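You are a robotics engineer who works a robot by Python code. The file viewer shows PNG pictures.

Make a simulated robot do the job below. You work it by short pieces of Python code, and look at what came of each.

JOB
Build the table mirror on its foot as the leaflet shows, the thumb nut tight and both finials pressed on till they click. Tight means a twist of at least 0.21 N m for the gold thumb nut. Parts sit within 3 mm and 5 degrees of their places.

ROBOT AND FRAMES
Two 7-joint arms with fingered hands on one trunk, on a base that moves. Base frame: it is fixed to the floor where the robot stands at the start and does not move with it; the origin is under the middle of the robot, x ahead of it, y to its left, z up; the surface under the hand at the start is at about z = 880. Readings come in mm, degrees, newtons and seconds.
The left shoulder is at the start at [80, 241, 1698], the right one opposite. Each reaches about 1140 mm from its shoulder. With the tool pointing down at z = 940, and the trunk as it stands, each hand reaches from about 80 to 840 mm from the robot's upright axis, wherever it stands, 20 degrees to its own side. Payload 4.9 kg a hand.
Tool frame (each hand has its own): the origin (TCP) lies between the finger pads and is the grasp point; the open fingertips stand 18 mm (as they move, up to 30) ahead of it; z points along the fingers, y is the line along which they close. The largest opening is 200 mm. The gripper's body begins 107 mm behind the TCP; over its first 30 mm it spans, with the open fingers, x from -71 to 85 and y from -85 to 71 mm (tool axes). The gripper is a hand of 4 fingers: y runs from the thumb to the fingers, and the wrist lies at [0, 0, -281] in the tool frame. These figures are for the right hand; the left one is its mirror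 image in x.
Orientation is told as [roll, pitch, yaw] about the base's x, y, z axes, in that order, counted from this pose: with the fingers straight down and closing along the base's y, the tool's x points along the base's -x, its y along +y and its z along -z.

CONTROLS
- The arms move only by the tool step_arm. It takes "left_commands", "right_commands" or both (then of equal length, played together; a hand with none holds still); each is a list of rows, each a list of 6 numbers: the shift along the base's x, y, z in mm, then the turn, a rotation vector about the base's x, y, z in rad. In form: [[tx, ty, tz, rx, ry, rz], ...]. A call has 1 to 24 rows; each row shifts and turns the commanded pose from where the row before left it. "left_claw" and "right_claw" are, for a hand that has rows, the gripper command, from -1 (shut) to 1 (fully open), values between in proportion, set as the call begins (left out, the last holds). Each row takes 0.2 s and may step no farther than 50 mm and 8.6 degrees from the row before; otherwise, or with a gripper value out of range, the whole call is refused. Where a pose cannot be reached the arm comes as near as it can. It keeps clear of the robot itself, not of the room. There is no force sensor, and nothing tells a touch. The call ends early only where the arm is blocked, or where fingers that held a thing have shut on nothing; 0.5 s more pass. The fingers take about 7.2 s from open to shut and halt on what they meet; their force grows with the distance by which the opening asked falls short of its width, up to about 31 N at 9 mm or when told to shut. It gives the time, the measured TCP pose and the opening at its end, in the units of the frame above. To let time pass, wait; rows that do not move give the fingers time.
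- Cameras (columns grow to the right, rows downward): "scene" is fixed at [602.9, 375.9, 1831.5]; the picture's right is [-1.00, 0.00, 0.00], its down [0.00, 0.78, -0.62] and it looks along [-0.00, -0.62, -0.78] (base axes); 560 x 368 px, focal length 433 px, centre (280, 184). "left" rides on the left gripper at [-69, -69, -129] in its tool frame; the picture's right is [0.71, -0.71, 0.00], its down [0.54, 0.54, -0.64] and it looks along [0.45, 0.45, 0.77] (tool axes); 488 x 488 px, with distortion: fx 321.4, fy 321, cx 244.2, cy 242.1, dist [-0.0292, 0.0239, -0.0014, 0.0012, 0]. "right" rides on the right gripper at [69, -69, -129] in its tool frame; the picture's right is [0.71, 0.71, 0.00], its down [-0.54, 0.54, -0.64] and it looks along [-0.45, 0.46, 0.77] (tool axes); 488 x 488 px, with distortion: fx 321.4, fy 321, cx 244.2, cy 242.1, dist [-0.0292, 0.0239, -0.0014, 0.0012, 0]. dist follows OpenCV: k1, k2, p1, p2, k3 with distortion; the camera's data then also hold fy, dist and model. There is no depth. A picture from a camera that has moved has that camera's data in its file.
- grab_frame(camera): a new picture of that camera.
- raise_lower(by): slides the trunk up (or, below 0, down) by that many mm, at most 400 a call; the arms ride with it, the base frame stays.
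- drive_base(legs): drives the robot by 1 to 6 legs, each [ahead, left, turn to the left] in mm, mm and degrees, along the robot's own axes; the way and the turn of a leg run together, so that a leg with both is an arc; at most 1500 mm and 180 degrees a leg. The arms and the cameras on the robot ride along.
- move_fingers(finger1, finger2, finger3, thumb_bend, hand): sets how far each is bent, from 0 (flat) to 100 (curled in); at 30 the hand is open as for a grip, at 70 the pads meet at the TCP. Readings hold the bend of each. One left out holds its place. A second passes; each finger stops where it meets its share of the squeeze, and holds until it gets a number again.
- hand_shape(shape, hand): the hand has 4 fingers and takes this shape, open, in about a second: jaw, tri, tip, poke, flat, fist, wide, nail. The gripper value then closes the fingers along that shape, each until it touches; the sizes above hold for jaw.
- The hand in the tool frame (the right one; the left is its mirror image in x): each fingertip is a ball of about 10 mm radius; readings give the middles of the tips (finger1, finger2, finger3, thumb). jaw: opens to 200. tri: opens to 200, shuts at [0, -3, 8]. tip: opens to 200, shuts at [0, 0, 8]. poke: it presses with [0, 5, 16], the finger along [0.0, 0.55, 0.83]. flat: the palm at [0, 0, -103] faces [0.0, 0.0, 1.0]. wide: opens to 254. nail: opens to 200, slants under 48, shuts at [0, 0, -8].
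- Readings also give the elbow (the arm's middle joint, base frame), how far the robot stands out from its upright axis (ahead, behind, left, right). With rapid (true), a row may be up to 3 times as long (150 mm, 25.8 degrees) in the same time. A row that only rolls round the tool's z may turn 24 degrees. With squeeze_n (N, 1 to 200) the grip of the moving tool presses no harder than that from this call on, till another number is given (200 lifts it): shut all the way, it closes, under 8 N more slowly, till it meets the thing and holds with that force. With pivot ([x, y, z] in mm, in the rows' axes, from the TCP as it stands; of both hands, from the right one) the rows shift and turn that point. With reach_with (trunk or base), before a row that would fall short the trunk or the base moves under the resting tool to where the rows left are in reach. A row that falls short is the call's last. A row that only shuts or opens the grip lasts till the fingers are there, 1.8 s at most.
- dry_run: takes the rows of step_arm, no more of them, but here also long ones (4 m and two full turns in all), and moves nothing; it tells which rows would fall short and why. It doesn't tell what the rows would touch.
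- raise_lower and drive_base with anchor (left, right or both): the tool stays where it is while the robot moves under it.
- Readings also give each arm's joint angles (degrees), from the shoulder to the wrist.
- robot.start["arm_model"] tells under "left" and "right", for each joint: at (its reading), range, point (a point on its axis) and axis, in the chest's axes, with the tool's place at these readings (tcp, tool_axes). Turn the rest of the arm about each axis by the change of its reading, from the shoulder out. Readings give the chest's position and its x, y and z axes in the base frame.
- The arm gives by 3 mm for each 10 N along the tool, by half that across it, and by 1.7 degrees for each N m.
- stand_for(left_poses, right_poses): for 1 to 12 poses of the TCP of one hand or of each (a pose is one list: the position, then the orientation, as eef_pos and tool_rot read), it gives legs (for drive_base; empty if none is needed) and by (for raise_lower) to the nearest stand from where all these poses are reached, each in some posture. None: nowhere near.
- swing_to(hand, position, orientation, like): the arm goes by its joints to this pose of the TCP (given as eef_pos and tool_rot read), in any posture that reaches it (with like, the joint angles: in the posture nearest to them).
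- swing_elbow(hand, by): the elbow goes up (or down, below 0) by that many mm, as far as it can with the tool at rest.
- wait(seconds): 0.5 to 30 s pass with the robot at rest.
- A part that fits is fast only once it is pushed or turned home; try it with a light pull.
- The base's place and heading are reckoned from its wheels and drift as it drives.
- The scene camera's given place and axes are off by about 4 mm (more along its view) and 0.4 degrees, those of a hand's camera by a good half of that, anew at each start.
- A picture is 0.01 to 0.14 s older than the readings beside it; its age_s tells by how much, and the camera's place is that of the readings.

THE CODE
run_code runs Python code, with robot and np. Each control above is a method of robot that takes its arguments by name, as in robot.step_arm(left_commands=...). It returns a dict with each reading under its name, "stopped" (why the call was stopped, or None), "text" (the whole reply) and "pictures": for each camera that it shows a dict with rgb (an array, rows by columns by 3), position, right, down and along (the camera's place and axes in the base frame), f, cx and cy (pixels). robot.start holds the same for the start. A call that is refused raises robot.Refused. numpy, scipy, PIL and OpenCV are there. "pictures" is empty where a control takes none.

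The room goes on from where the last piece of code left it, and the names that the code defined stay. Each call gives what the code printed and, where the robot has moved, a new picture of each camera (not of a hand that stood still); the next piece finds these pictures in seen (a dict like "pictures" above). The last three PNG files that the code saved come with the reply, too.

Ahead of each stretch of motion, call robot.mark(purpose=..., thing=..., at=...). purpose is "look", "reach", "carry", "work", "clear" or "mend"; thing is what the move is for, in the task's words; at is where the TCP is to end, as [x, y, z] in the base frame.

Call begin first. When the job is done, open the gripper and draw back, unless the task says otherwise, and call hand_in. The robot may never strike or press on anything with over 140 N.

Request:
begin()

```text
The code runs in /workdir/runs/start0.
t: 0.0
left_eef_pos: [671.3, 87.5, 1164.3]
left_tool_rot: [0.2, 0.1, 0.0]
left_width: 199.9
left_shape: jaw
left_bend: [30.0, 30.0, 30.0, 30.0]
left_fingertips: [[-109.9, -0.7, 7.8], [0.2, 109.8, 7.4], [110.0, -0.1, 7.6], [0.5, -110.3, 8.4]]
left_joint angles: [-25.1, 24.1, 14.2, 92.3, -6.4, -115.5, 99.3]
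left_elbow: [283.5, 156.3, 1307.6]
right_eef_pos: [533.6, -569.9, 1167.2]
right_tool_rot: [0.0, 0.2, -0.1]
right_width: 200.0
right_shape: jaw
right_bend: [30.0, 30.0, 30.0, 30.0]
right_fingertips: [[109.7, 0.6, 7.3], [-0.6, 108.6, 8.5], [-108.2, -0.5, 8.5], [-0.1, -110.2, 8.3]]
right_joint angles: [78.0, 26.3, -55.0, 101.8, 23.7, -115.5, -105.2]
right_elbow: [160.9, -446.7, 1307.0]
trunk travel left (down, up): [-716.0, 124.0]
robot x, y, heading: [4.0, -2.7, -0.1]
stands out: [793.0, 300.0, 342.0, 690.0]
chest position: [6.7, -2.8, 1697.6]
chest axes: [[1.0, 0.0, -0.0037], [0.0, 1.0, 0.0019], [0.0037, -0.0019, 1.0]]
at 0 s; pictures: scene, right, left
```

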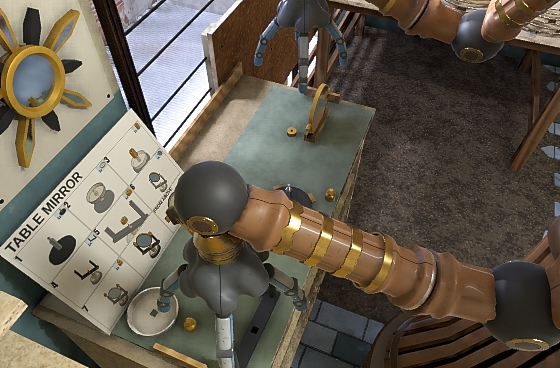

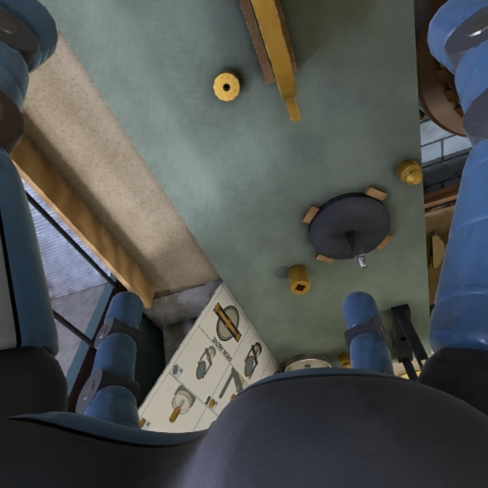

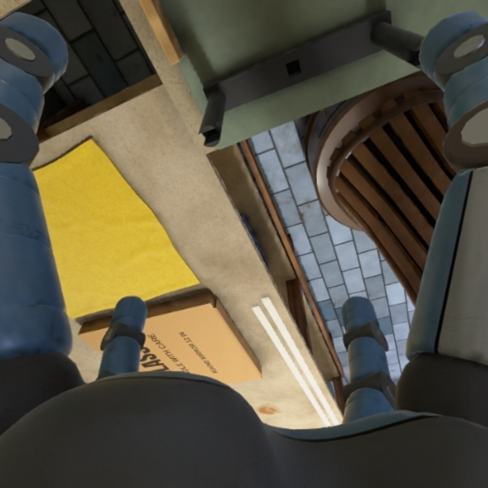

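```python
from PIL import Image
import cv2
print(robot.start.keys())
P=robot.start['pictures']
for k,v in P.items():
    print(k,{a:(b if a!='rgb' else b.shape) for a,b in v.items()})
def crop(p,box,s,name):
    im=Image.fromarray(p['rgb'] if isinstance(p,dict) else p).crop(box)
    im=im.resize((int(im.width*s),int(im.height*s)),Image.LANCZOS); im.save(name)
crop(P['scene'],(0,100,200,340),5,'a.png')
crop(P['right'],(120,260,300,440),6,'b.png')
crop(P['scene'],(120,60,400,368),4,'c.png')
print(robot.start['arm_model'])
```

```text
dict_keys(['stopped', 'text', 't', 'left_eef_pos', 'left_tool_rot', 'left_width', 'left_shape', 'left_bend', 'left_fingertips', 'left_joint angles', 'left_elbow', 'right_eef_pos', 'right_tool_rot', 'right_width', 'right_shape', 'right_bend', 'right_fingertips', 'right_joint angles', 'right_elbow', 'trunk travel left (down, up)', 'robot x, y, heading', 'stands out', 'chest position', 'chest axes', 'pictures', 'arm_model'])
scene {'position': array([ 602.9,  375.9, 1831.5]), 'right': array([-1.e+00,  6.e-04,  0.e+00]), 'down': array([ 5.000e-04,  7.810e-01, -6.245e-01]), 'along': array([-4.000e-04, -6.245e-01, -7.810e-01]), 'f': 433.1, 'cx': 280.0, 'cy': 184.0, 'age_s': 0.041, 'rgb': (368, 560, 3)}
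right {'position': array([ 467.3, -638.4, 1296.6]), 'right': array([-0.707 ,  0.7072,  0.001 ]), 'down': array([0.5428, 0.5416, 0.6419]), 'along': array([ 0.4534,  0.4544, -0.7668]), 'f': 321.4, 'cx': 244.2, 'cy': 242.1, 'fy': 321.0, 'dist': array([-0.0292,  0.0239, -0.0014,  0.0012,  0.    ]), 'model': 'radial', 'age_s': 0.029, 'rgb': (488, 488, 3)}
left {'position': array([ 740.8,   18.4, 1295.2]), 'right': array([-7.064e-01, -7.078e-01,  2.000e-04]), 'down': array([-0.5411,  0.5402,  0.6445]), 'along': array([-0.4563,  0.4552, -0.7645]), 'f': 321.4, 'cx': 244.2, 'cy': 242.1, 'fy': 321.0, 'dist': array([-0.0292,  0.0239, -0.0014,  0.0012,  0.    ]), 'model': 'radial', 'age_s': 0.05, 'rgb': (488, 488, 3)}
{'left': {'at': [-25.06, 24.12, 14.23, 92.32, -6.37, -115.49, 99.26], 'range': [[-107.0, 107.0], [-66.0, 124.0], [-147.0, 147.0], [2.0, 147.0], [-164.0, 164.0], [-115.0, 115.0], [-172.0, 172.0]], 'point': [[73.4, 244.4, 110.3], [73.8, 244.2, 0.0], [123.9, 220.7, -122.3], [278.2, 159.7, -390.9], [412.5, 133.2, -370.3], [661.9, 92.8, -247.8], [662.3, 92.6, -317.8]], 'axis': [[-0.0037, 0.0019, 1.0], [-0.4236, -0.9059, 0.0002], [-0.3735, 0.1748, 0.911], [-0.2077, -0.9729, 0.1016], [-0.8882, 0.1441, -0.4362], [-0.161, -0.987, 0.0018], [-0.0062, 0.0028, 1.0]], 'slides': [False, False, False, False, False, False, False], 'tcp': [663.6, 92.0, -528.5], 'tool_axes': [[-1.0, 0.0, -0.0062], [0.0, 1.0, -0.0028], [0.0062, -0.0028, -1.0]]}, 'right': {'at': [77.97, 26.29, -54.99, 101.8, 23.69, -115.46, -105.25], 'range': [[-107.0, 107.0], [-66.0, 124.0], [-147.0, 147.0], [2.0, 147.0], [-164.0, 164.0], [-115.0, 115.0], [-172.0, 172.0]], 'point': [[73.4, -237.5, 111.2], [73.8, -237.7, 0.9], [86.6, -296.0, -119.3], [154.1, -445.9, -388.9], [280.4, -497.5, -365.4], [524.2, -563.8, -243.1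], [524.6, -564.0, -313.1]], 'axis': [[0.0037, -0.0019, -1.0], [-0.978, -0.2084, -0.0032], [0.0956, -0.4349, -0.8954], [-0.4094, -0.8371, 0.3628], [0.8686, -0.236, 0.4357], [-0.2628, -0.9649, 0.0013], [0.0059, -0.003, -1.0]], 'slides': [False, False, False, False, False, False, False], 'tcp': [525.9, -564.6, -523.8], 'tool_axes': [[-1.0, -0.0003, -0.0059], [-0.0002, 1.0, -0.003], [0.0059, -0.003, -1.0]]}}
at 0 s; pictures: a.png, b.png, c.png
```

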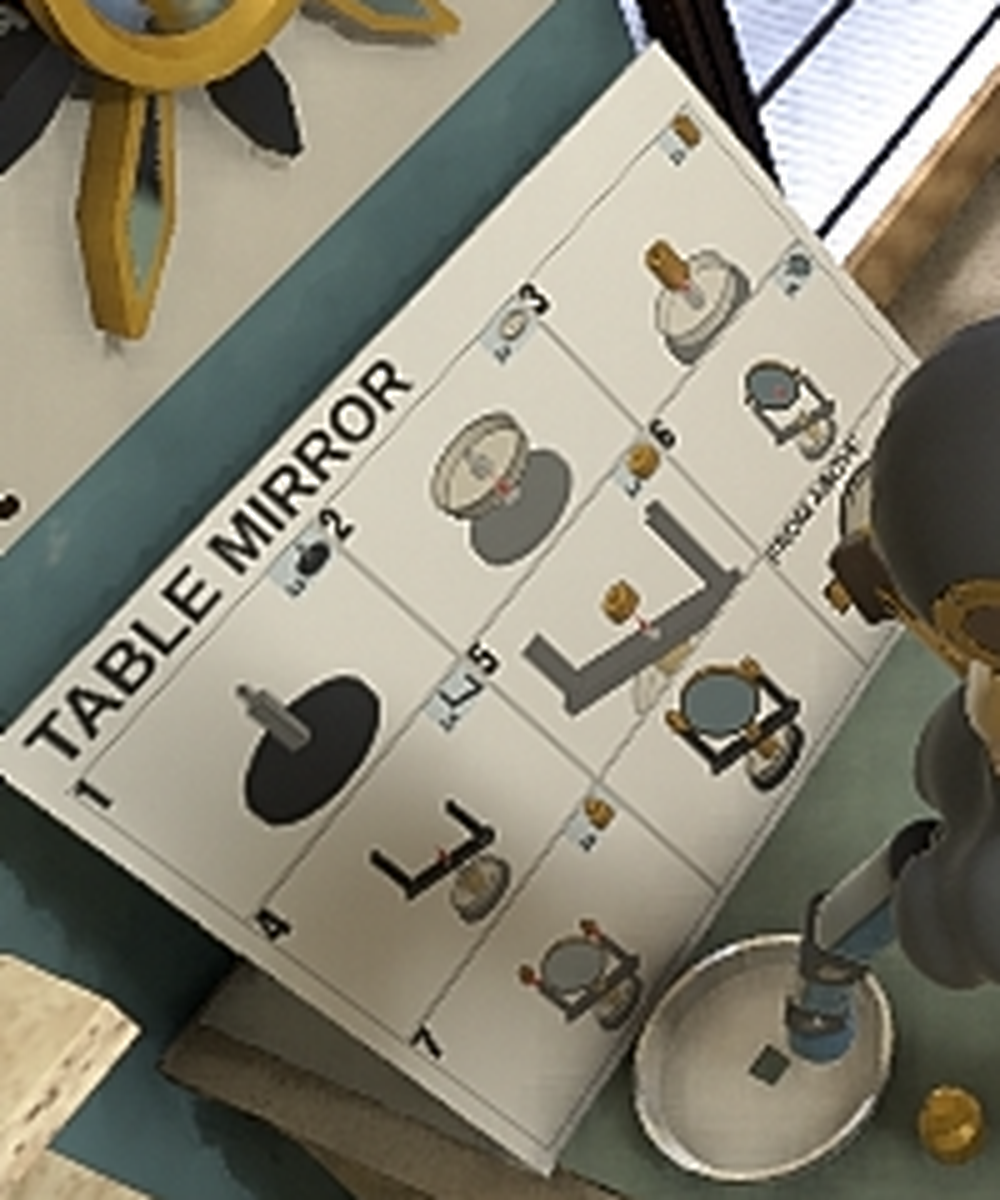

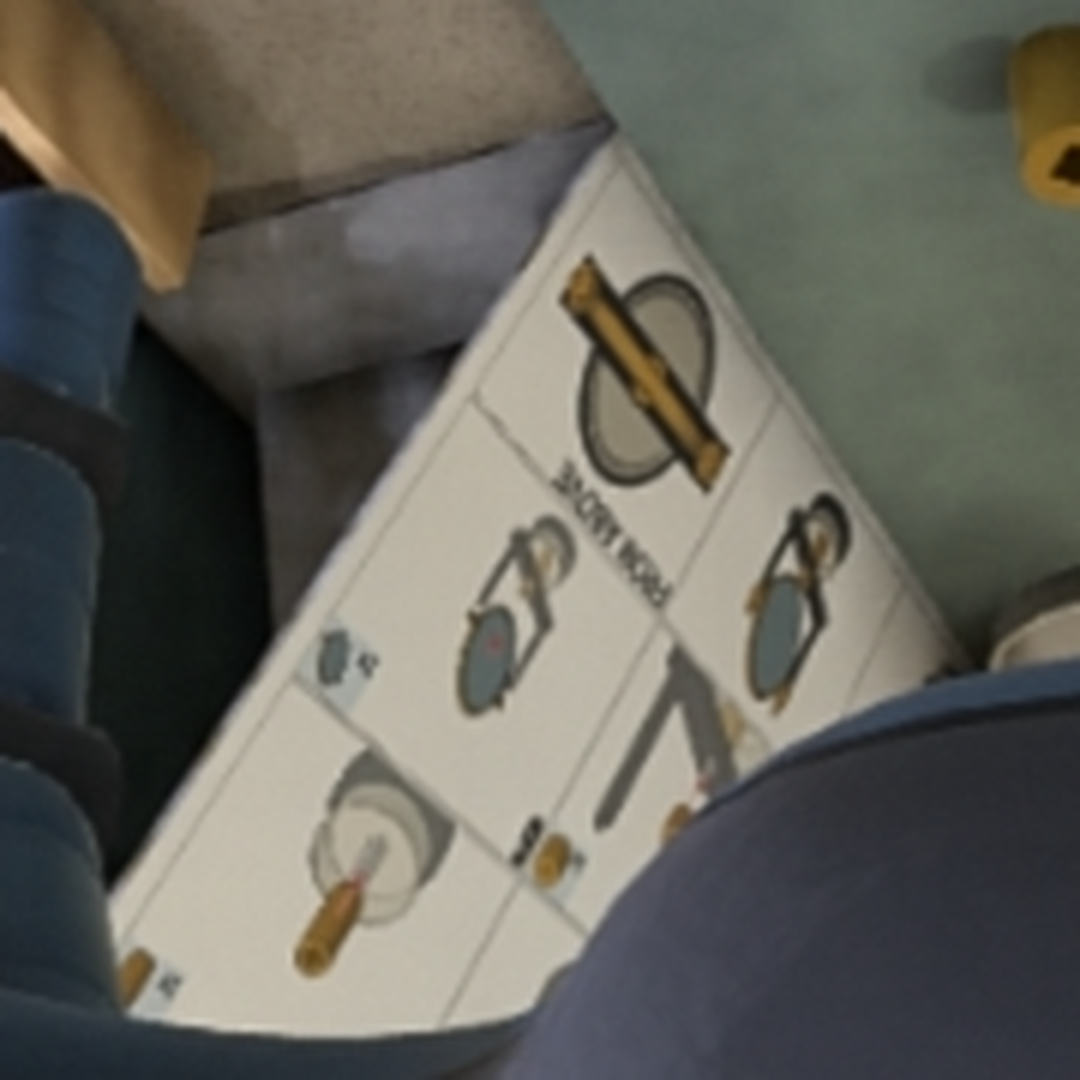

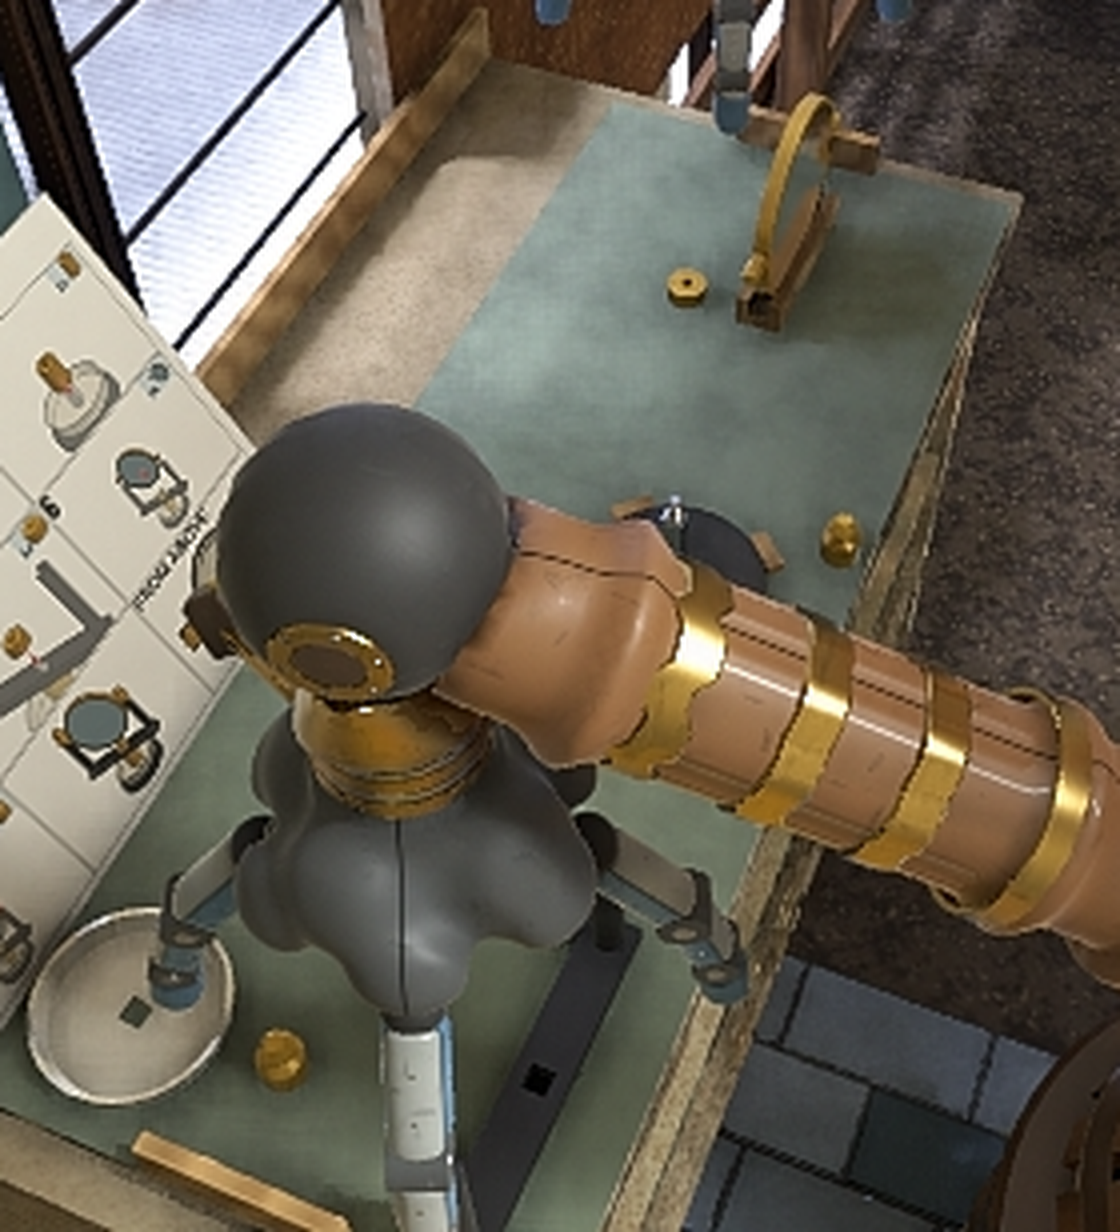

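```python
def avg(cam,n=6):
    ims=[];p=None
    for i in range(n):
        r=robot.grab_frame(camera=cam); p=r['pictures'][cam]; ims.append(p['rgb'].astype(float))
    p=dict(p); p['rgb']=np.clip(np.mean(ims,0),0,255).astype(np.uint8); return p
S0=avg('scene');R0=avg('right');L0=avg('left')
src=np.float32([[-2,250],[131,108],[203,192],[110,335]])
dst=np.float32([[0,0],[1400,0],[1400,1000],[0,1000]])
H=cv2.getPerspectiveTransform(src,dst)
Image.fromarray(cv2.warpPerspective(S0['rgb'],H,(1400,1000),flags=cv2.INTER_LANCZOS4)).save('a.png')
crop(R0,(190,0,440,310),4,'b.png')
crop(L0,(180,0,440,160),5,'c.png')
```

```text
at 0 s; pictures: a.png, b.png, c.png
```

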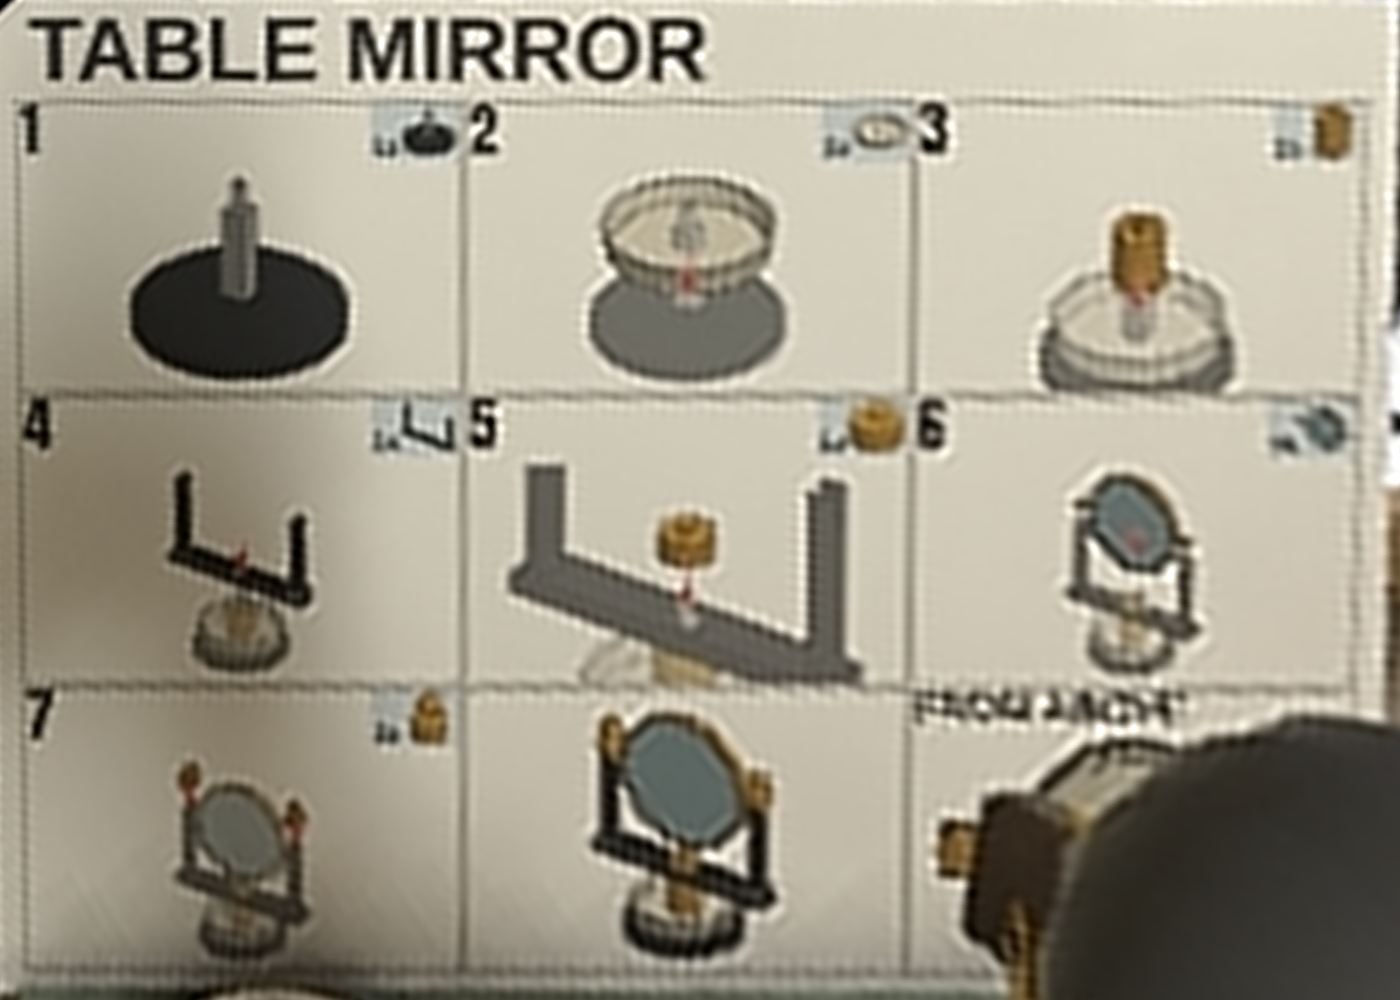

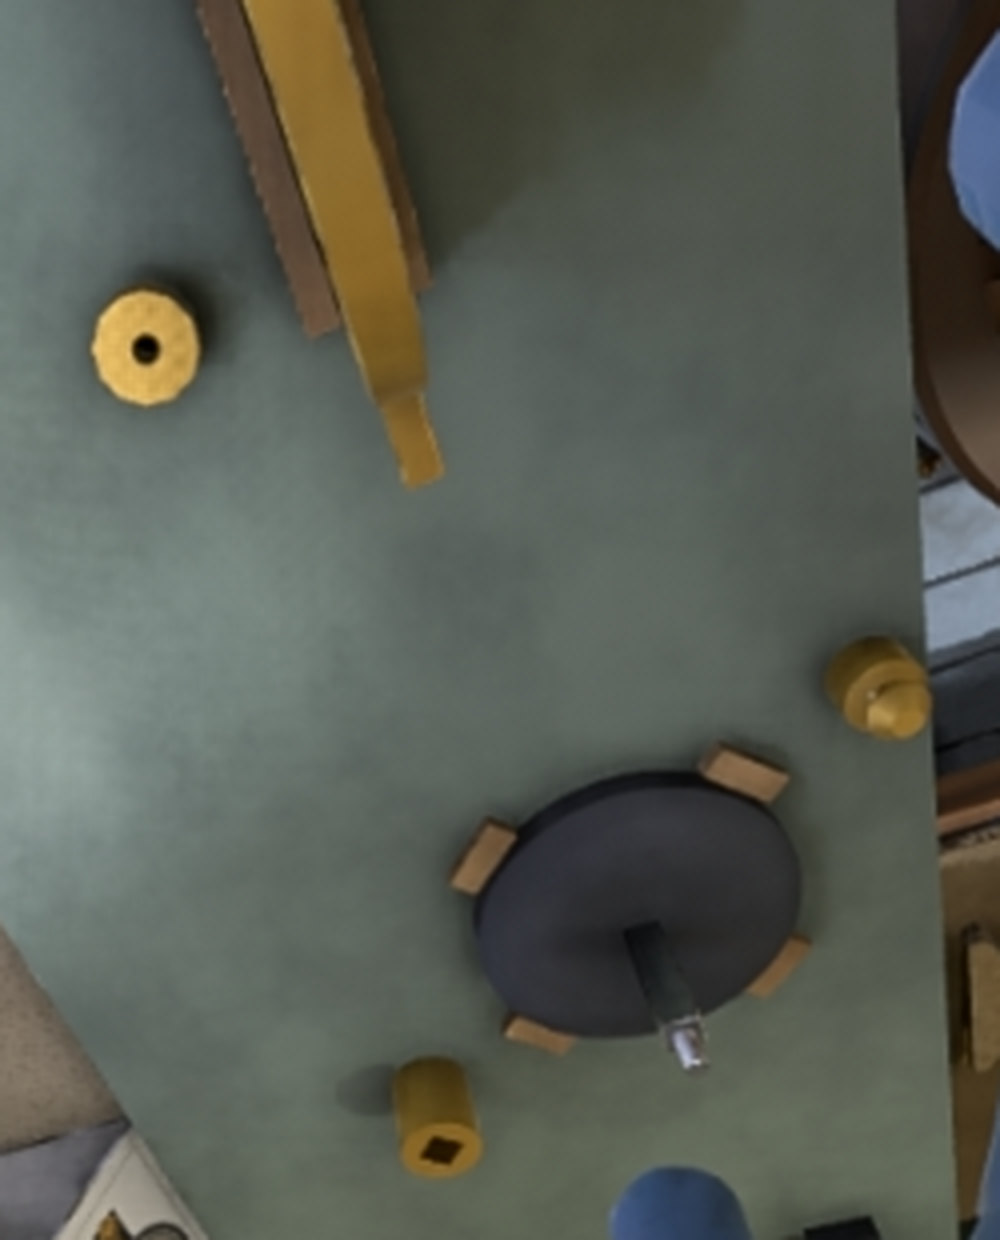

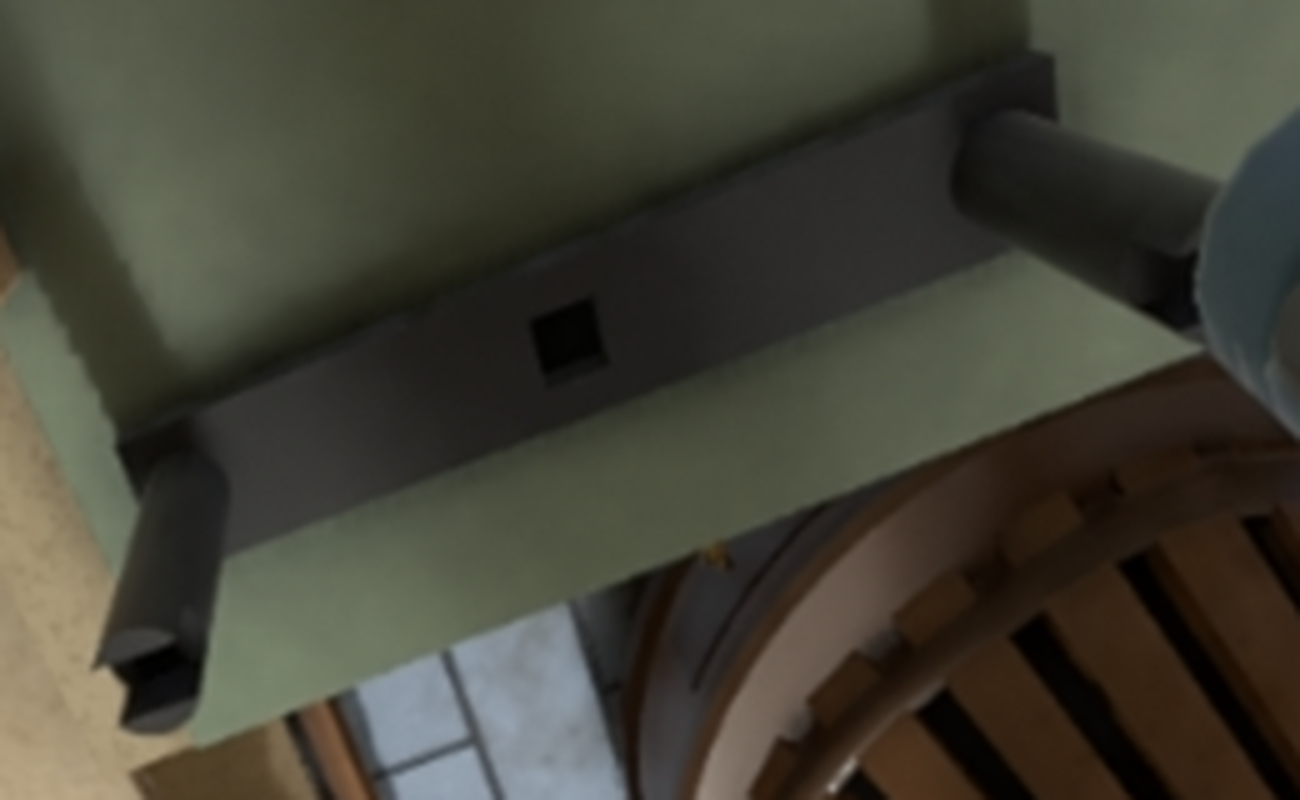

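```python
from scipy.spatial.transform import Rotation as Rot
from scipy.optimize import least_squares
np.set_printoptions(precision=2,suppress=True,linewidth=150)
def KD(p):
    K=np.array([[p['f'],0,p['cx']],[0,p.get('fy',p['f']),p['cy']],[0,0,1.]])
    D=np.array(p.get('dist',np.zeros(5)),float)
    return K,D
def Rc(p):
    M=np.array([p['right'],p['down'],p['along']],float).T
    U,_,V=np.linalg.svd(M); return U@V
# pixel coords: continuous, pixel i spans [i,i+1) (OFF converts)
OFF=0.0
def ray(p,uv):
    K,D=KD(p)
    n=cv2.undistortPoints(np.array(uv,float).reshape(1,1,2)-OFF,K,D).ravel()
    d=Rc(p)@np.array([n[0],n[1],1.]); return np.array(p['position'],float),d/np.linalg.norm(d)
def onz(p,uv,z):
    o,d=ray(p,uv); return o+d*(z-o[2])/d[2]
def proj(p,X):
    K,D=KD(p); X=np.atleast_2d(np.array(X,float))
    Y=(X-p['position'])@Rc(p)
    x=Y[:,0]/Y[:,2];y=Y[:,1]/Y[:,2];r2=x*x+y*y
    k=1+D[0]*r2+D[1]*r2*r2+D[4]*r2**3
    xd=x*k+2*D[2]*x*y+D[3]*(r2+2*x*x); yd=y*k+D[2]*(r2+2*y*y)+2*D[3]*x*y
    return np.stack([K[0,0]*xd+K[0,2],K[1,1]*yd+K[1,2]],1)+OFF
def tri(*obs):
    A=np.zeros((3,3));b=np.zeros(3);rs=[ray(p,uv) for p,uv in obs]
    for o,d in rs:
        M=np.eye(3)-np.outer(d,d);A+=M;b+=M@o
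    X=np.linalg.solve(A,b)
    return X,[round(float(np.linalg.norm(np.cross(X-o,d))),1) for o,d in rs]
def ortho(p,z,x0,x1,y0,y1,s,name=None,grid=50):
    # picture: up = +x, left = +y
    xs=np.arange(x1,x0,-1/s);ys=np.arange(y1,y0,-1/s)
    Xg,Yg=np.meshgrid(xs,ys,indexing='ij')
    uv=proj(p,np.stack([Xg.ravel(),Yg.ravel(),np.full(Xg.size,z)],1)).reshape(Xg.shape+(2,)).astype(np.float32)-0.5
    im=cv2.remap(p['rgb'],uv[...,0],uv[...,1],cv2.INTER_CUBIC)
    if grid:
        for x in np.arange(np.ceil(x0/grid)*grid,x1,grid):
            for y in np.arange(np.ceil(y0/grid)*grid,y1,grid):
                c=(int((y1-y)*s),int((x1-x)*s)); cv2.drawMarker(im,c,(255,0,0),cv2.MARKER_CROSS,6,1)
            cv2.putText(im,str(int(x)),(0,int((x1-x)*s)),0,0.45,(255,255,0),1)
        for y in np.arange(np.ceil(y0/grid)*grid,y1,grid): cv2.putText(im,str(int(y)),(int((y1-y)*s)-15,12),0,0.45,(255,255,0),1)
    if name: Image.fromarray(im).save(name)
    return im
s=lambda u,v:(120+u/4,60+v/4)
r=lambda u,v:(190+u/4,v/4)
l=lambda u,v:(180+u/5,v/5)
print('nut top',tri((S0,s(686,283)),(R0,r(146,348))))
print('post top',tri((S0,s(675,498)),(R0,r(693,1062))))
print('finial top',tri((S0,s(843,520)),(R0,r(905,722))))
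print('cleat',tri((S0,s(768,549)),(R0,r(746,776))))
print('cleat2',tri((S0,s(632,506)),(R0,r(484,858))))
print('yoke hole',tri((S0,s(538,1080)),(L0,l(569,342))))
print('pin end',tri((S0,s(752,272)),(R0,r(424,480))))
ortho(S0,880,350,950,-850,250,1.2,'a.png')
ortho(R0,880,350,950,-850,250,1.2,'b.png')
ortho(L0,880,350,950,-850,250,1.2,'c.png');
```

```text
nut top (array([ 560.29, -582.5 ,  892.16]), [6.9, 6.9])
post top (array([ 575.07, -303.47,  977.92]), [5.5, 5.5])
finial top (array([ 460.74, -331.34,  921.37]), [6.6, 6.6])
cleat (array([ 510.29, -327.91,  892.95]), [5.5, 5.5])
cleat2 (array([ 601.9 , -365.14,  891.04]), [6.3, 6.3])
yoke hole (array([652.92,  39.14, 916.51]), [5.2, 5.2])
pin end (array([ 516.57, -520.45,  964.95]), [5.9, 5.9])
at 0 s; pictures: a.png, b.png, c.png
```

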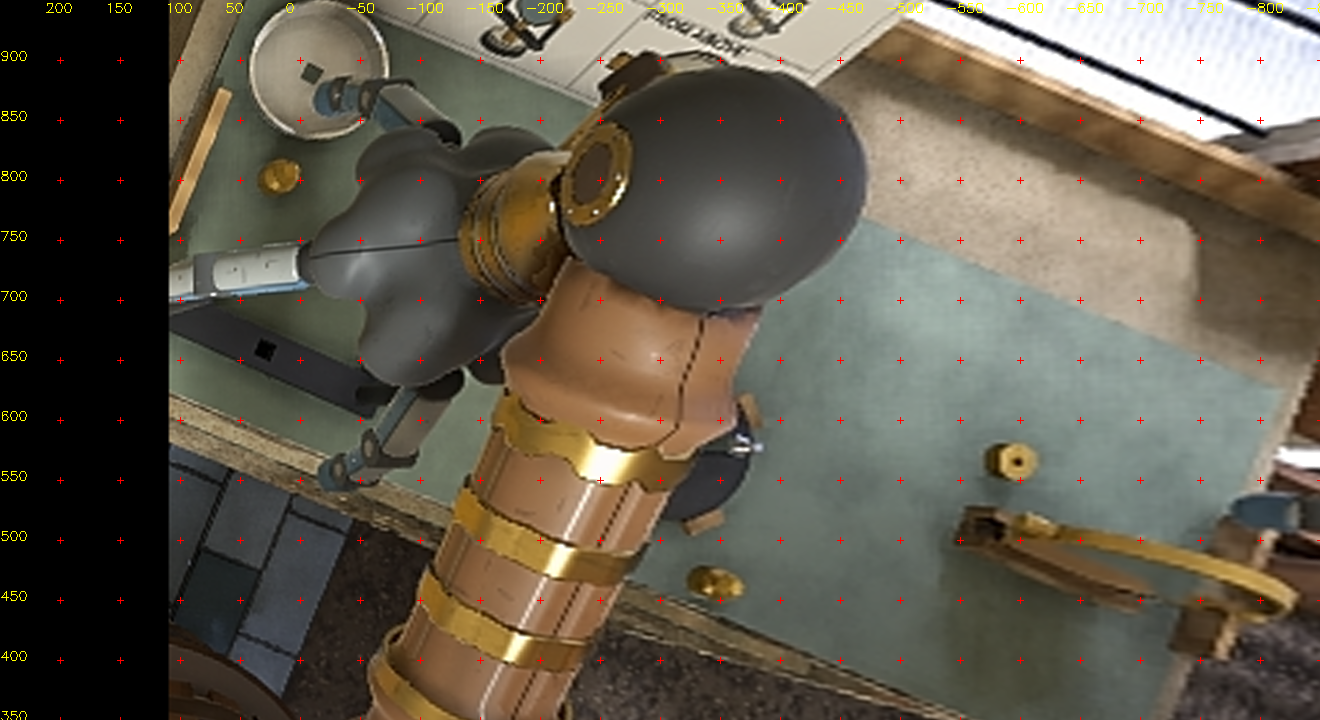

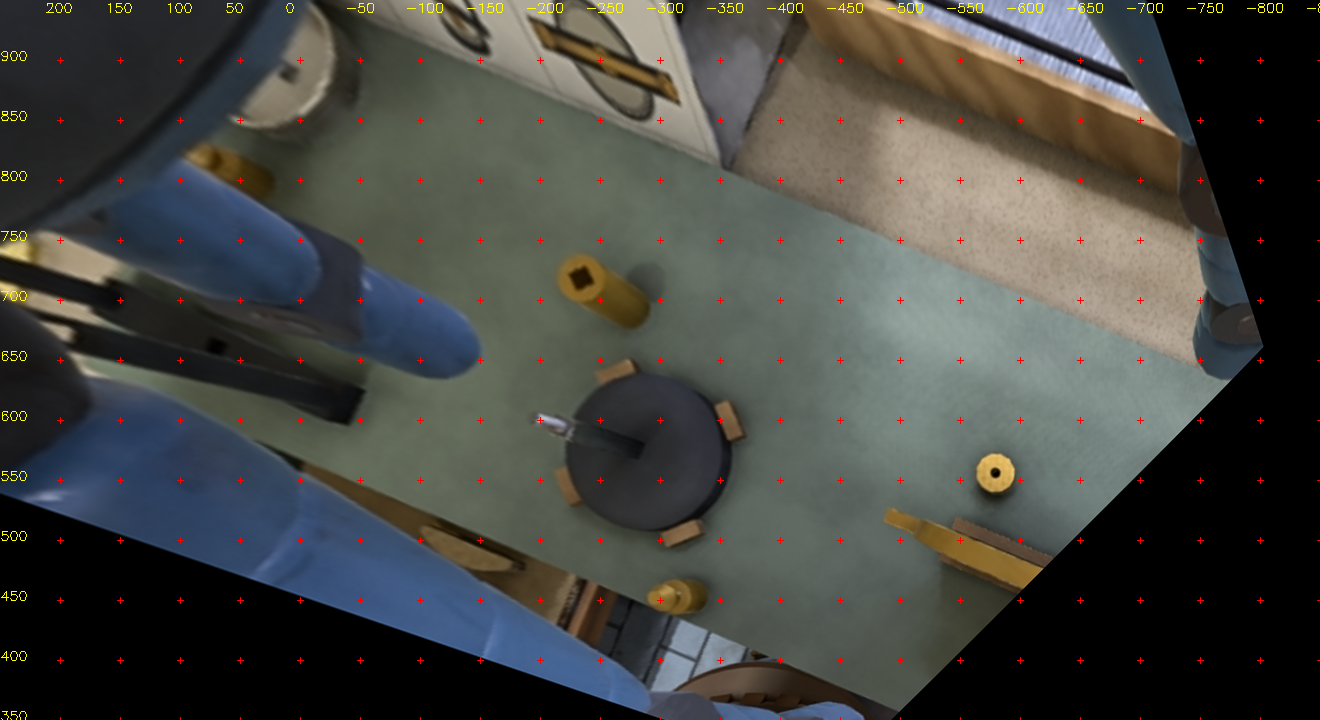

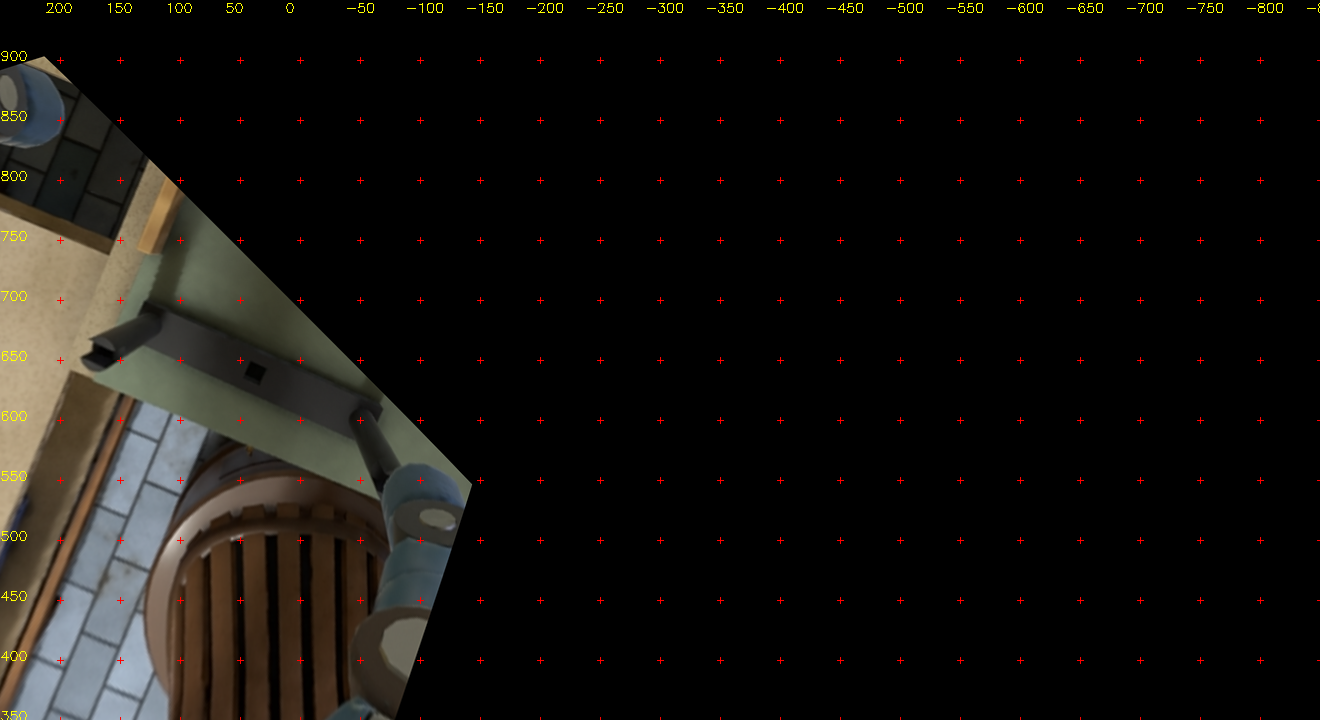

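```python
for yaw in (-68,-23,22,67,112):
    try:
        q=robot.stand_for(left_poses=[[878,-5,900,0,0,yaw],[878,-5,1030,0,0,yaw],[570,-300,1030,0,0,yaw],[570,-300,910,0,0,yaw],[645,40,898,0,0,yaw],[795,22,900,0,0,yaw],[605,-217,1130,0,0,yaw]],
          right_poses=[[690,-275,920,0,0,yaw],[570,-300,1050,0,0,yaw],[557,-580,898,0,0,yaw],[480,-605,1000,0,0,yaw],[570,-300,1200,0,0,yaw],[452,-325,900,0,0,yaw]])
        print(yaw,q['text'])
    except Exception as e: print(e)
print(robot.dry_run(left_commands=[[207,-92,-100,0,0,0],[0,0,-164,0,0,0]])['text'])
crop(S0,(280,200,560,368),4,'a.png')
crop(L0,(240,40,488,440),3,'b.png')
crop(R0,(270,280,440,390),7,'c.png')
```

```text
-68 legs: [[150.0, -75.0, 0.0], [0.0, 0.0, -15.0]]
by: -200.0
-23 legs: [[150.0, -75.0, 0.0], [0.0, 0.0, -15.0]]
by: -200.0
22 legs: [[150.0, -75.0, 0.0], [0.0, 0.0, -15.0]]
by: -200.0
67 legs: [[150.0, -75.0, 0.0], [0.0, 0.0, -15.0]]
by: -200.0
112 legs: [[150.0, -75.0, 0.0], [0.0, 0.0, -15.0]]
by: -200.0
left hand would fall short: row 1, 2 (row 1: the arm is stretched; short by 45.0 mm and 0.0 degrees; the last pose is in reach with the trunk moved by -300.0 mm; with reach_with the robot looks for a place from which the rows are in reach)
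left fingertips at the last pose, as now bent (base frame): [[988.0, -3.0, 893.0], [878.0, 107.0, 894.0], [768.0, -3.0, 894.0], [878.0, -113.0, 894.0]]
at 0 s; pictures: scene, a.png, b.png, c.png
```

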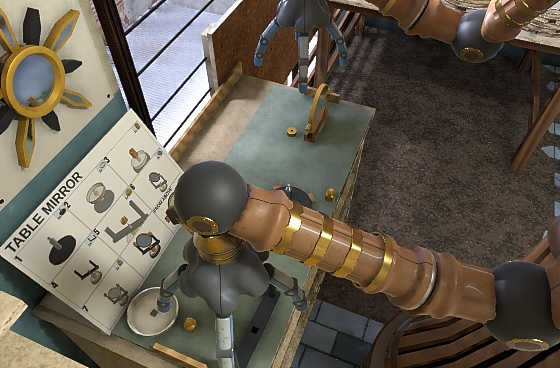

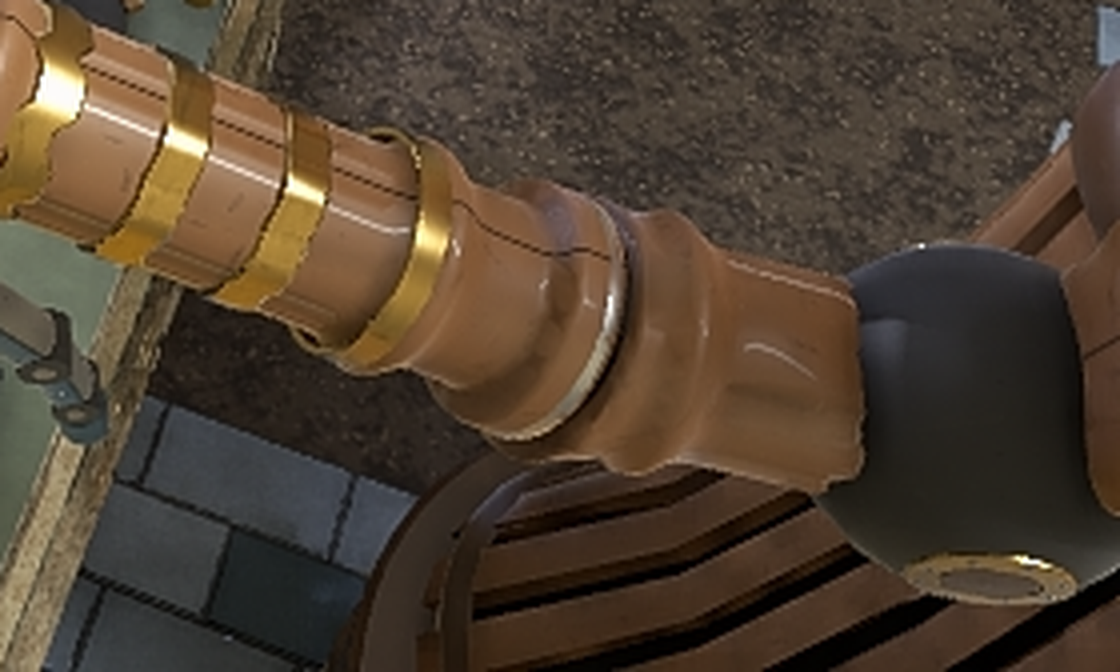

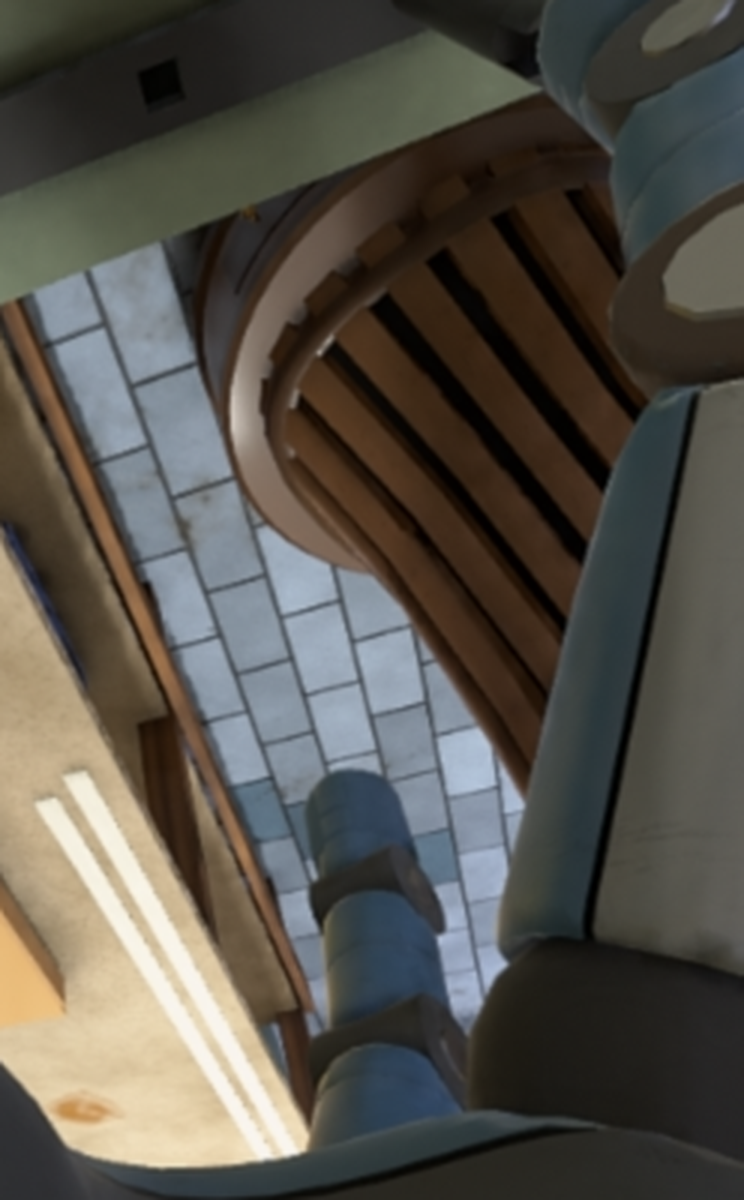

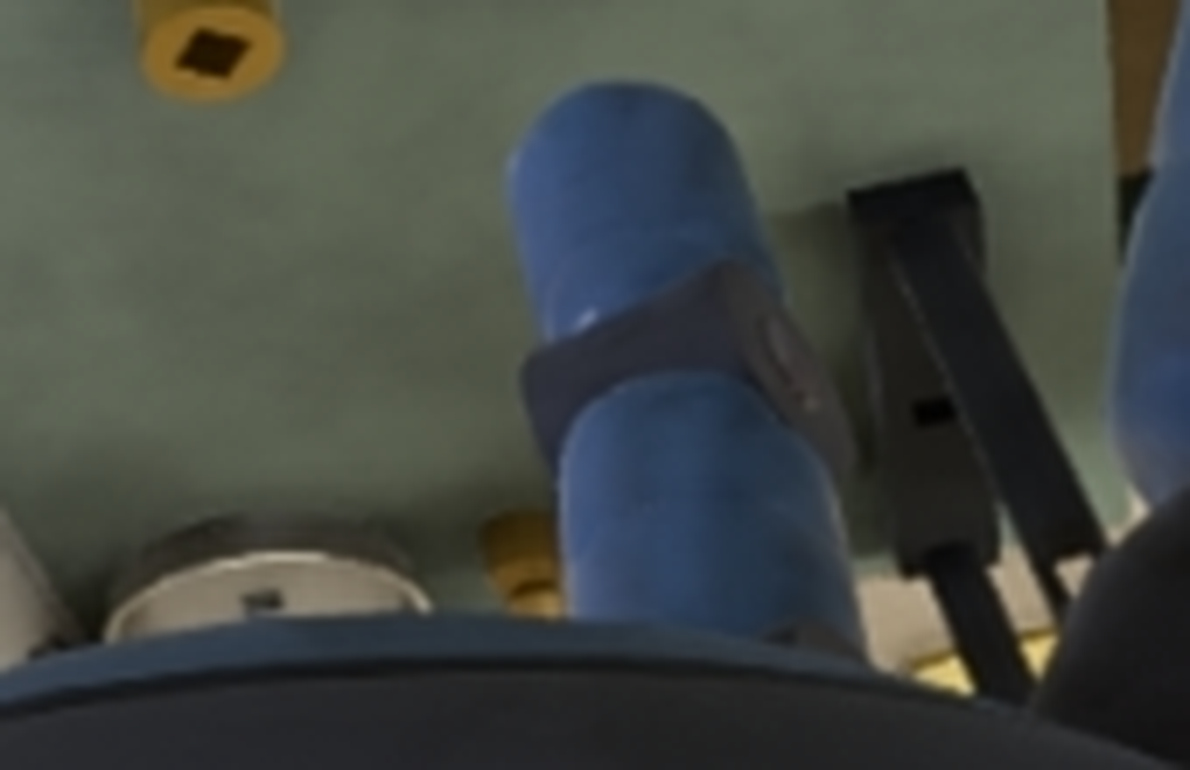

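```python
AM=robot.start['arm_model']
R0tool=np.diag([-1.,1,-1])
def Rtool(rpy): return Rot.from_euler('xyz',rpy,degrees=True).as_matrix()@R0tool
def fk(h,q):
    m=AM[h];R=np.eye(3);t=np.zeros(3);pts=[]
    for i in range(7):
        a=np.array(m['axis'][i]);a=a/np.linalg.norm(a);p=np.array(m['point'][i])
        pts.append(R@p+t)
        Ri=Rot.from_rotvec(a*np.radians(q[i]-m['at'][i])).as_matrix()
        t=t+R@(p-Ri@p);R=R@Ri
    return R@np.array(m['tcp'])+t,R@np.array(m['tool_axes']).T,pts
def ik(h,pos,rpy,base,q0=None):
    m=AM[h];Rb=Rot.from_euler('z',base[2],degrees=True).as_matrix();c=np.array([base[0],base[1],1697.6+base[3]])
    p=Rb.T@(np.array(pos)-c);Rt=Rb.T@Rtool(rpy);rg=np.array(m['range'])
    q0=np.clip(m['at'] if q0 is None else q0,rg[:,0]+1,rg[:,1]-1)
    def f(q):
        x,R,_=fk(h,q); return np.r_[x-p,300*Rot.from_matrix(R@Rt.T).as_rotvec(),0.01*(q-q0)[:6]]
    s_=least_squares(f,q0,bounds=(rg[:,0],rg[:,1]))
    return s_.x,np.linalg.norm(s_.fun[:6]),Rb@fk(h,s_.x)[2][3]+c
for base in ([110,-50,-24,0],[90,-60,-24,-50],[120,-70,-15,0]):
    print(base)
    for h,ps in (('left',[[878,-5,900],[570,-300,1030],[570,-300,910],[645,40,898],[645,40,1030],[795,22,900],[605,-217,1130]]),('right',[[690,-275,920],[570,-300,980],[557,-580,898],[480,-605,1000],[570,-300,1180],[452,-325,900],[534,-383,1130]])):
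        for p in ps:
            q,e,el=ik(h,p,[0,0,-24],base);print(h,p,q.round(0),round(e,1),el.round(0))
print('yoke top',tri((R0,(270+1075/7,280+560/7)),(L0,l(1215,290))))
print('yoke hole',tri((R0,(270+935/7,280+410/7)),(L0,l(569,342))))
print('yoke corner',tri((R0,(270+852/7,280+215/7)),(L0,l(1052,58))))
```

```text
[110, -50, -24, 0]
left [878, -5, 900] [ -2.  26.  23.  53. -10. -77.  74.] 0.0 [ 489.   55. 1312.]
left [570, -300, 1030] [ -37.   10.    5.   92.   -1. -102.  122.] 0.0 [ 338.   41. 1265.]
left [570, -300, 910] [-37.  10.   6.  75.  -1. -85. 122.] 0.0 [ 340.   37. 1266.]
left [645, 40, 898] [-16. -10.  20.  95.   3. -86.  86.] 0.0 [ 260.  176. 1250.]
left [645, 40, 1030] [ -16.  -10.   21.  113.    3. -104.   86.] 0.0 [ 258.  177. 1250.]
left [795, 22, 900] [-10.  12.  26.  73.  -5. -84.  74.] 0.0 [ 394.   86. 1268.]
left [605, -217, 1130] [ -81.   16.   67.  109.  -16. -115.   98.] 0.0 [ 279.   -1. 1272.]
right [690, -275, 920] [  8.  32. -64.  60.  30. -77. -45.] 0.0 [ 316. -399. 1330.]
right [570, -300, 980] [ 43.  14. -80.  92.  14. -95. -52.] 0.0 [ 165. -388. 1267.]
right [557, -580, 898] [ 49.  23. -65.  68.  21. -79. -80.] 0.0 [ 174. -469. 1294.]
right [480, -605, 1000] [ 71.  13. -68.  93.  12. -98. -92.] 0.0 [ 111. -416. 1266.]
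right [570, -300, 1180] [  38.   30.  -80.  113.   34. -115.  -34.] 0.0 [ 227. -485. 1317.]
right [452, -325, 900] [ 47. -19. -48.  96. -14. -84. -89.] 0.0 [  73. -178. 1265.]
right [534, -383, 1130] [  56.   16.  -80.  113.   18. -115.  -58.] 0.0 [ 145. -422. 1272.]
[90, -60, -24, -50]
left [878, -5, 900] [ -2.  26.  23.  59. -10. -84.  72.] 0.0 [ 475.   44. 1265.]
left [570, -300, 1030] [ -36.   11.    6.   97.   -1. -109.  119.] 0.0 [ 327.   23. 1218.]
left [570, -300, 910] [-36.  10.   7.  82.  -1. -92. 119.] 0.0 [ 322.   32. 1215.]
left [645, 40, 898] [-15.  -8.  22. 100.   3. -93.  83.] 0.0 [ 248.  160. 1199.]
left [645, 40, 1030] [ -14.   -6.   23.  117.    2. -111.   82.] 0.0 [ 261.  150. 1199.]
left [795, 22, 900] [ -9.  13.  27.  78.  -6. -90.  72.] 0.0 [ 385.   72. 1222.]
left [605, -217, 1130] [ -82.   31.   79.  112.  -34. -115.   79.] 0.0 [ 232. -105. 1268.]
right [690, -275, 920] [  7.  34. -64.  64.  31. -82. -43.] 0.0 [ 310. -415. 1291.]
right [570, -300, 980] [  36.   19.  -77.   95.   19. -100.  -47.] 0.0 [ 175. -424. 1230.]
right [557, -580, 898] [ 48.  24. -65.  74.  22. -86. -77.] 0.0 [ 159. -487. 1249.]
right [480, -605, 1000] [  67.   17.  -68.   97.   16. -103.  -86.] 0.0 [  98. -453. 1225.]
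right [570, -300, 1180] [  32.   40.  -78.  113.   44. -115.  -25.] 0.0 [ 259. -531. 1313.]
right [452, -325, 900] [ 46. -17. -53. 101. -13. -91. -85.] 0.0 [  58. -200. 1212.]
right [534, -383, 1130] [  49.   31.  -82.  115.   34. -115.  -42.] 0.0 [ 169. -519. 1267.]
[120, -70, -15, 0]
left [878, -5, 900] [ -7.  30.  19.  46. -10. -75.  75.] 0.0 [ 496.   60. 1329.]
left [570, -300, 1030] [ -41.   12.    2.   89.   -0. -102.  120.] 0.0 [ 330.   36. 1269.]
left [570, -300, 910] [-42.  13.   3.  72.  -1. -85. 120.] 0.0 [ 333.   31. 1271.]
left [645, 40, 898] [-20.  -6.  18.  92.   2. -86.  83.] 0.0 [ 255.  162. 1249.]
left [645, 40, 1030] [ -20.   -7.   18.  110.    2. -104.   84.] 0.0 [ 253.  162. 1249.]
left [795, 22, 900] [-14.  15.  22.  68.  -6. -82.  74.] 0.0 [ 396.   85. 1276.]
left [605, -217, 1130] [ -78.   15.   55.  107.  -14. -115.   99.] 0.0 [ 282.    4. 1273.]
right [690, -275, 920] [ 24.  25. -69.  70.  24. -81. -42.] 0.0 [ 315. -420. 1302.]
right [570, -300, 980] [ 54.  -6. -66.  99.  -5. -97. -70.] 0.0 [ 156. -278. 1252.]
right [557, -580, 898] [ 69.  13. -66.  78.  12. -83. -86.] 0.0 [ 180. -431. 1267.]
right [480, -605, 1000] [  78.   -1.  -53.  100.   -1. -100. -106.] 0.0 [ 163. -339. 1251.]
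right [570, -300, 1180] [  55.   31.  -91.  120.   35. -115.  -28.] 0.0 [ 251. -522. 1317.]
right [452, -325, 900] [ 48. -25. -39. 101. -15. -82. -91.] 0.0 [  82. -165. 1279.]
right [534, -383, 1130] [  84.  -19.  -77.  120.  -20. -115.  -97.] 0.0 [ 192. -194. 1271.]
yoke top (array([ 606.97,  -47.83, 1002.87]), [4.9, 4.9])
yoke hole (array([648.01,  35.52, 901.46]), [3.3, 3.3])
yoke corner (array([619.03, -66.18, 897.88]), [4.0, 4.0])
at 0 s; pictures: none, as the robot has not moved
```

```python
VIEWS={}
def pose(r,h): return np.array(r[h+'_eef_pos'],float),Rtool(r[h+'_tool_rot'])
def tag(p,cam,r):
    p['cam']=cam
    if cam!='scene':
        p['tp'],p['tR']=pose(r,cam); p['tips']=np.array(r[cam+'_fingertips'])
    p['r']={k:v for k,v in r.items() if k not in('pictures','arm_model')}
    return p
tag(S0,'scene',robot.start);tag(L0,'left',robot.start);tag(R0,'right',robot.start)
robot.mark(purpose='reach',thing='dish',at=[750,-240,1164])
last=robot.drive_base(legs=[[108,-26,-24]])
print(last['text'])
def snap(cam,n=5): return tag(avg(cam,n),cam,last)
S1=snap('scene');L1=snap('left');R1=snap('right')
print(robot.grab_frame(camera='left')['text'])
```

```text
t: 2.2
left_eef_pos: [749.8, -243.4, 1164.1]
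left_tool_rot: [0.2, 0.1, -24.1]
left_width: 199.9
left_shape: jaw
left_bend: [30.0, 30.0, 30.0, 30.0]
left_fingertips: [[-109.9, -0.7, 7.8], [0.2, 109.8, 7.4], [110.0, -0.1, 7.6], [0.5, -110.3, 8.4]]
left_joint angles: [-25.1, 24.2, 14.2, 92.2, -6.4, -115.6, 99.3]
left_elbow: [420.4, -22.3, 1305.8]
right_eef_pos: [355.9, -787.7, 1167.8]
right_tool_rot: [0.2, 0.2, -24.1]
right_width: 200.0
right_shape: jaw
right_bend: [30.0, 30.0, 30.0, 30.0]
right_fingertips: [[109.7, 0.6, 7.3], [-0.6, 108.6, 8.5], [-108.2, -0.5, 8.5], [-0.1, -110.2, 8.3]]
right_joint angles: [77.9, 26.4, -54.9, 101.6, 23.8, -115.5, -105.2]
right_elbow: [62.5, -525.6, 1309.2]
trunk travel left (down, up): [-716.0, 124.0]
robot x, y, heading: [100.5, -47.3, -24.1]
stands out: [794.0, 300.0, 340.0, 691.0]
chest position: [105.9, -56.0, 1698.1]
chest axes: [[0.913, -0.408, -0.0044], [0.408, 0.913, 0.0025], [0.003, -0.0041, 1.0]]
taken
at 2 s; pictures: scene, right, left
```

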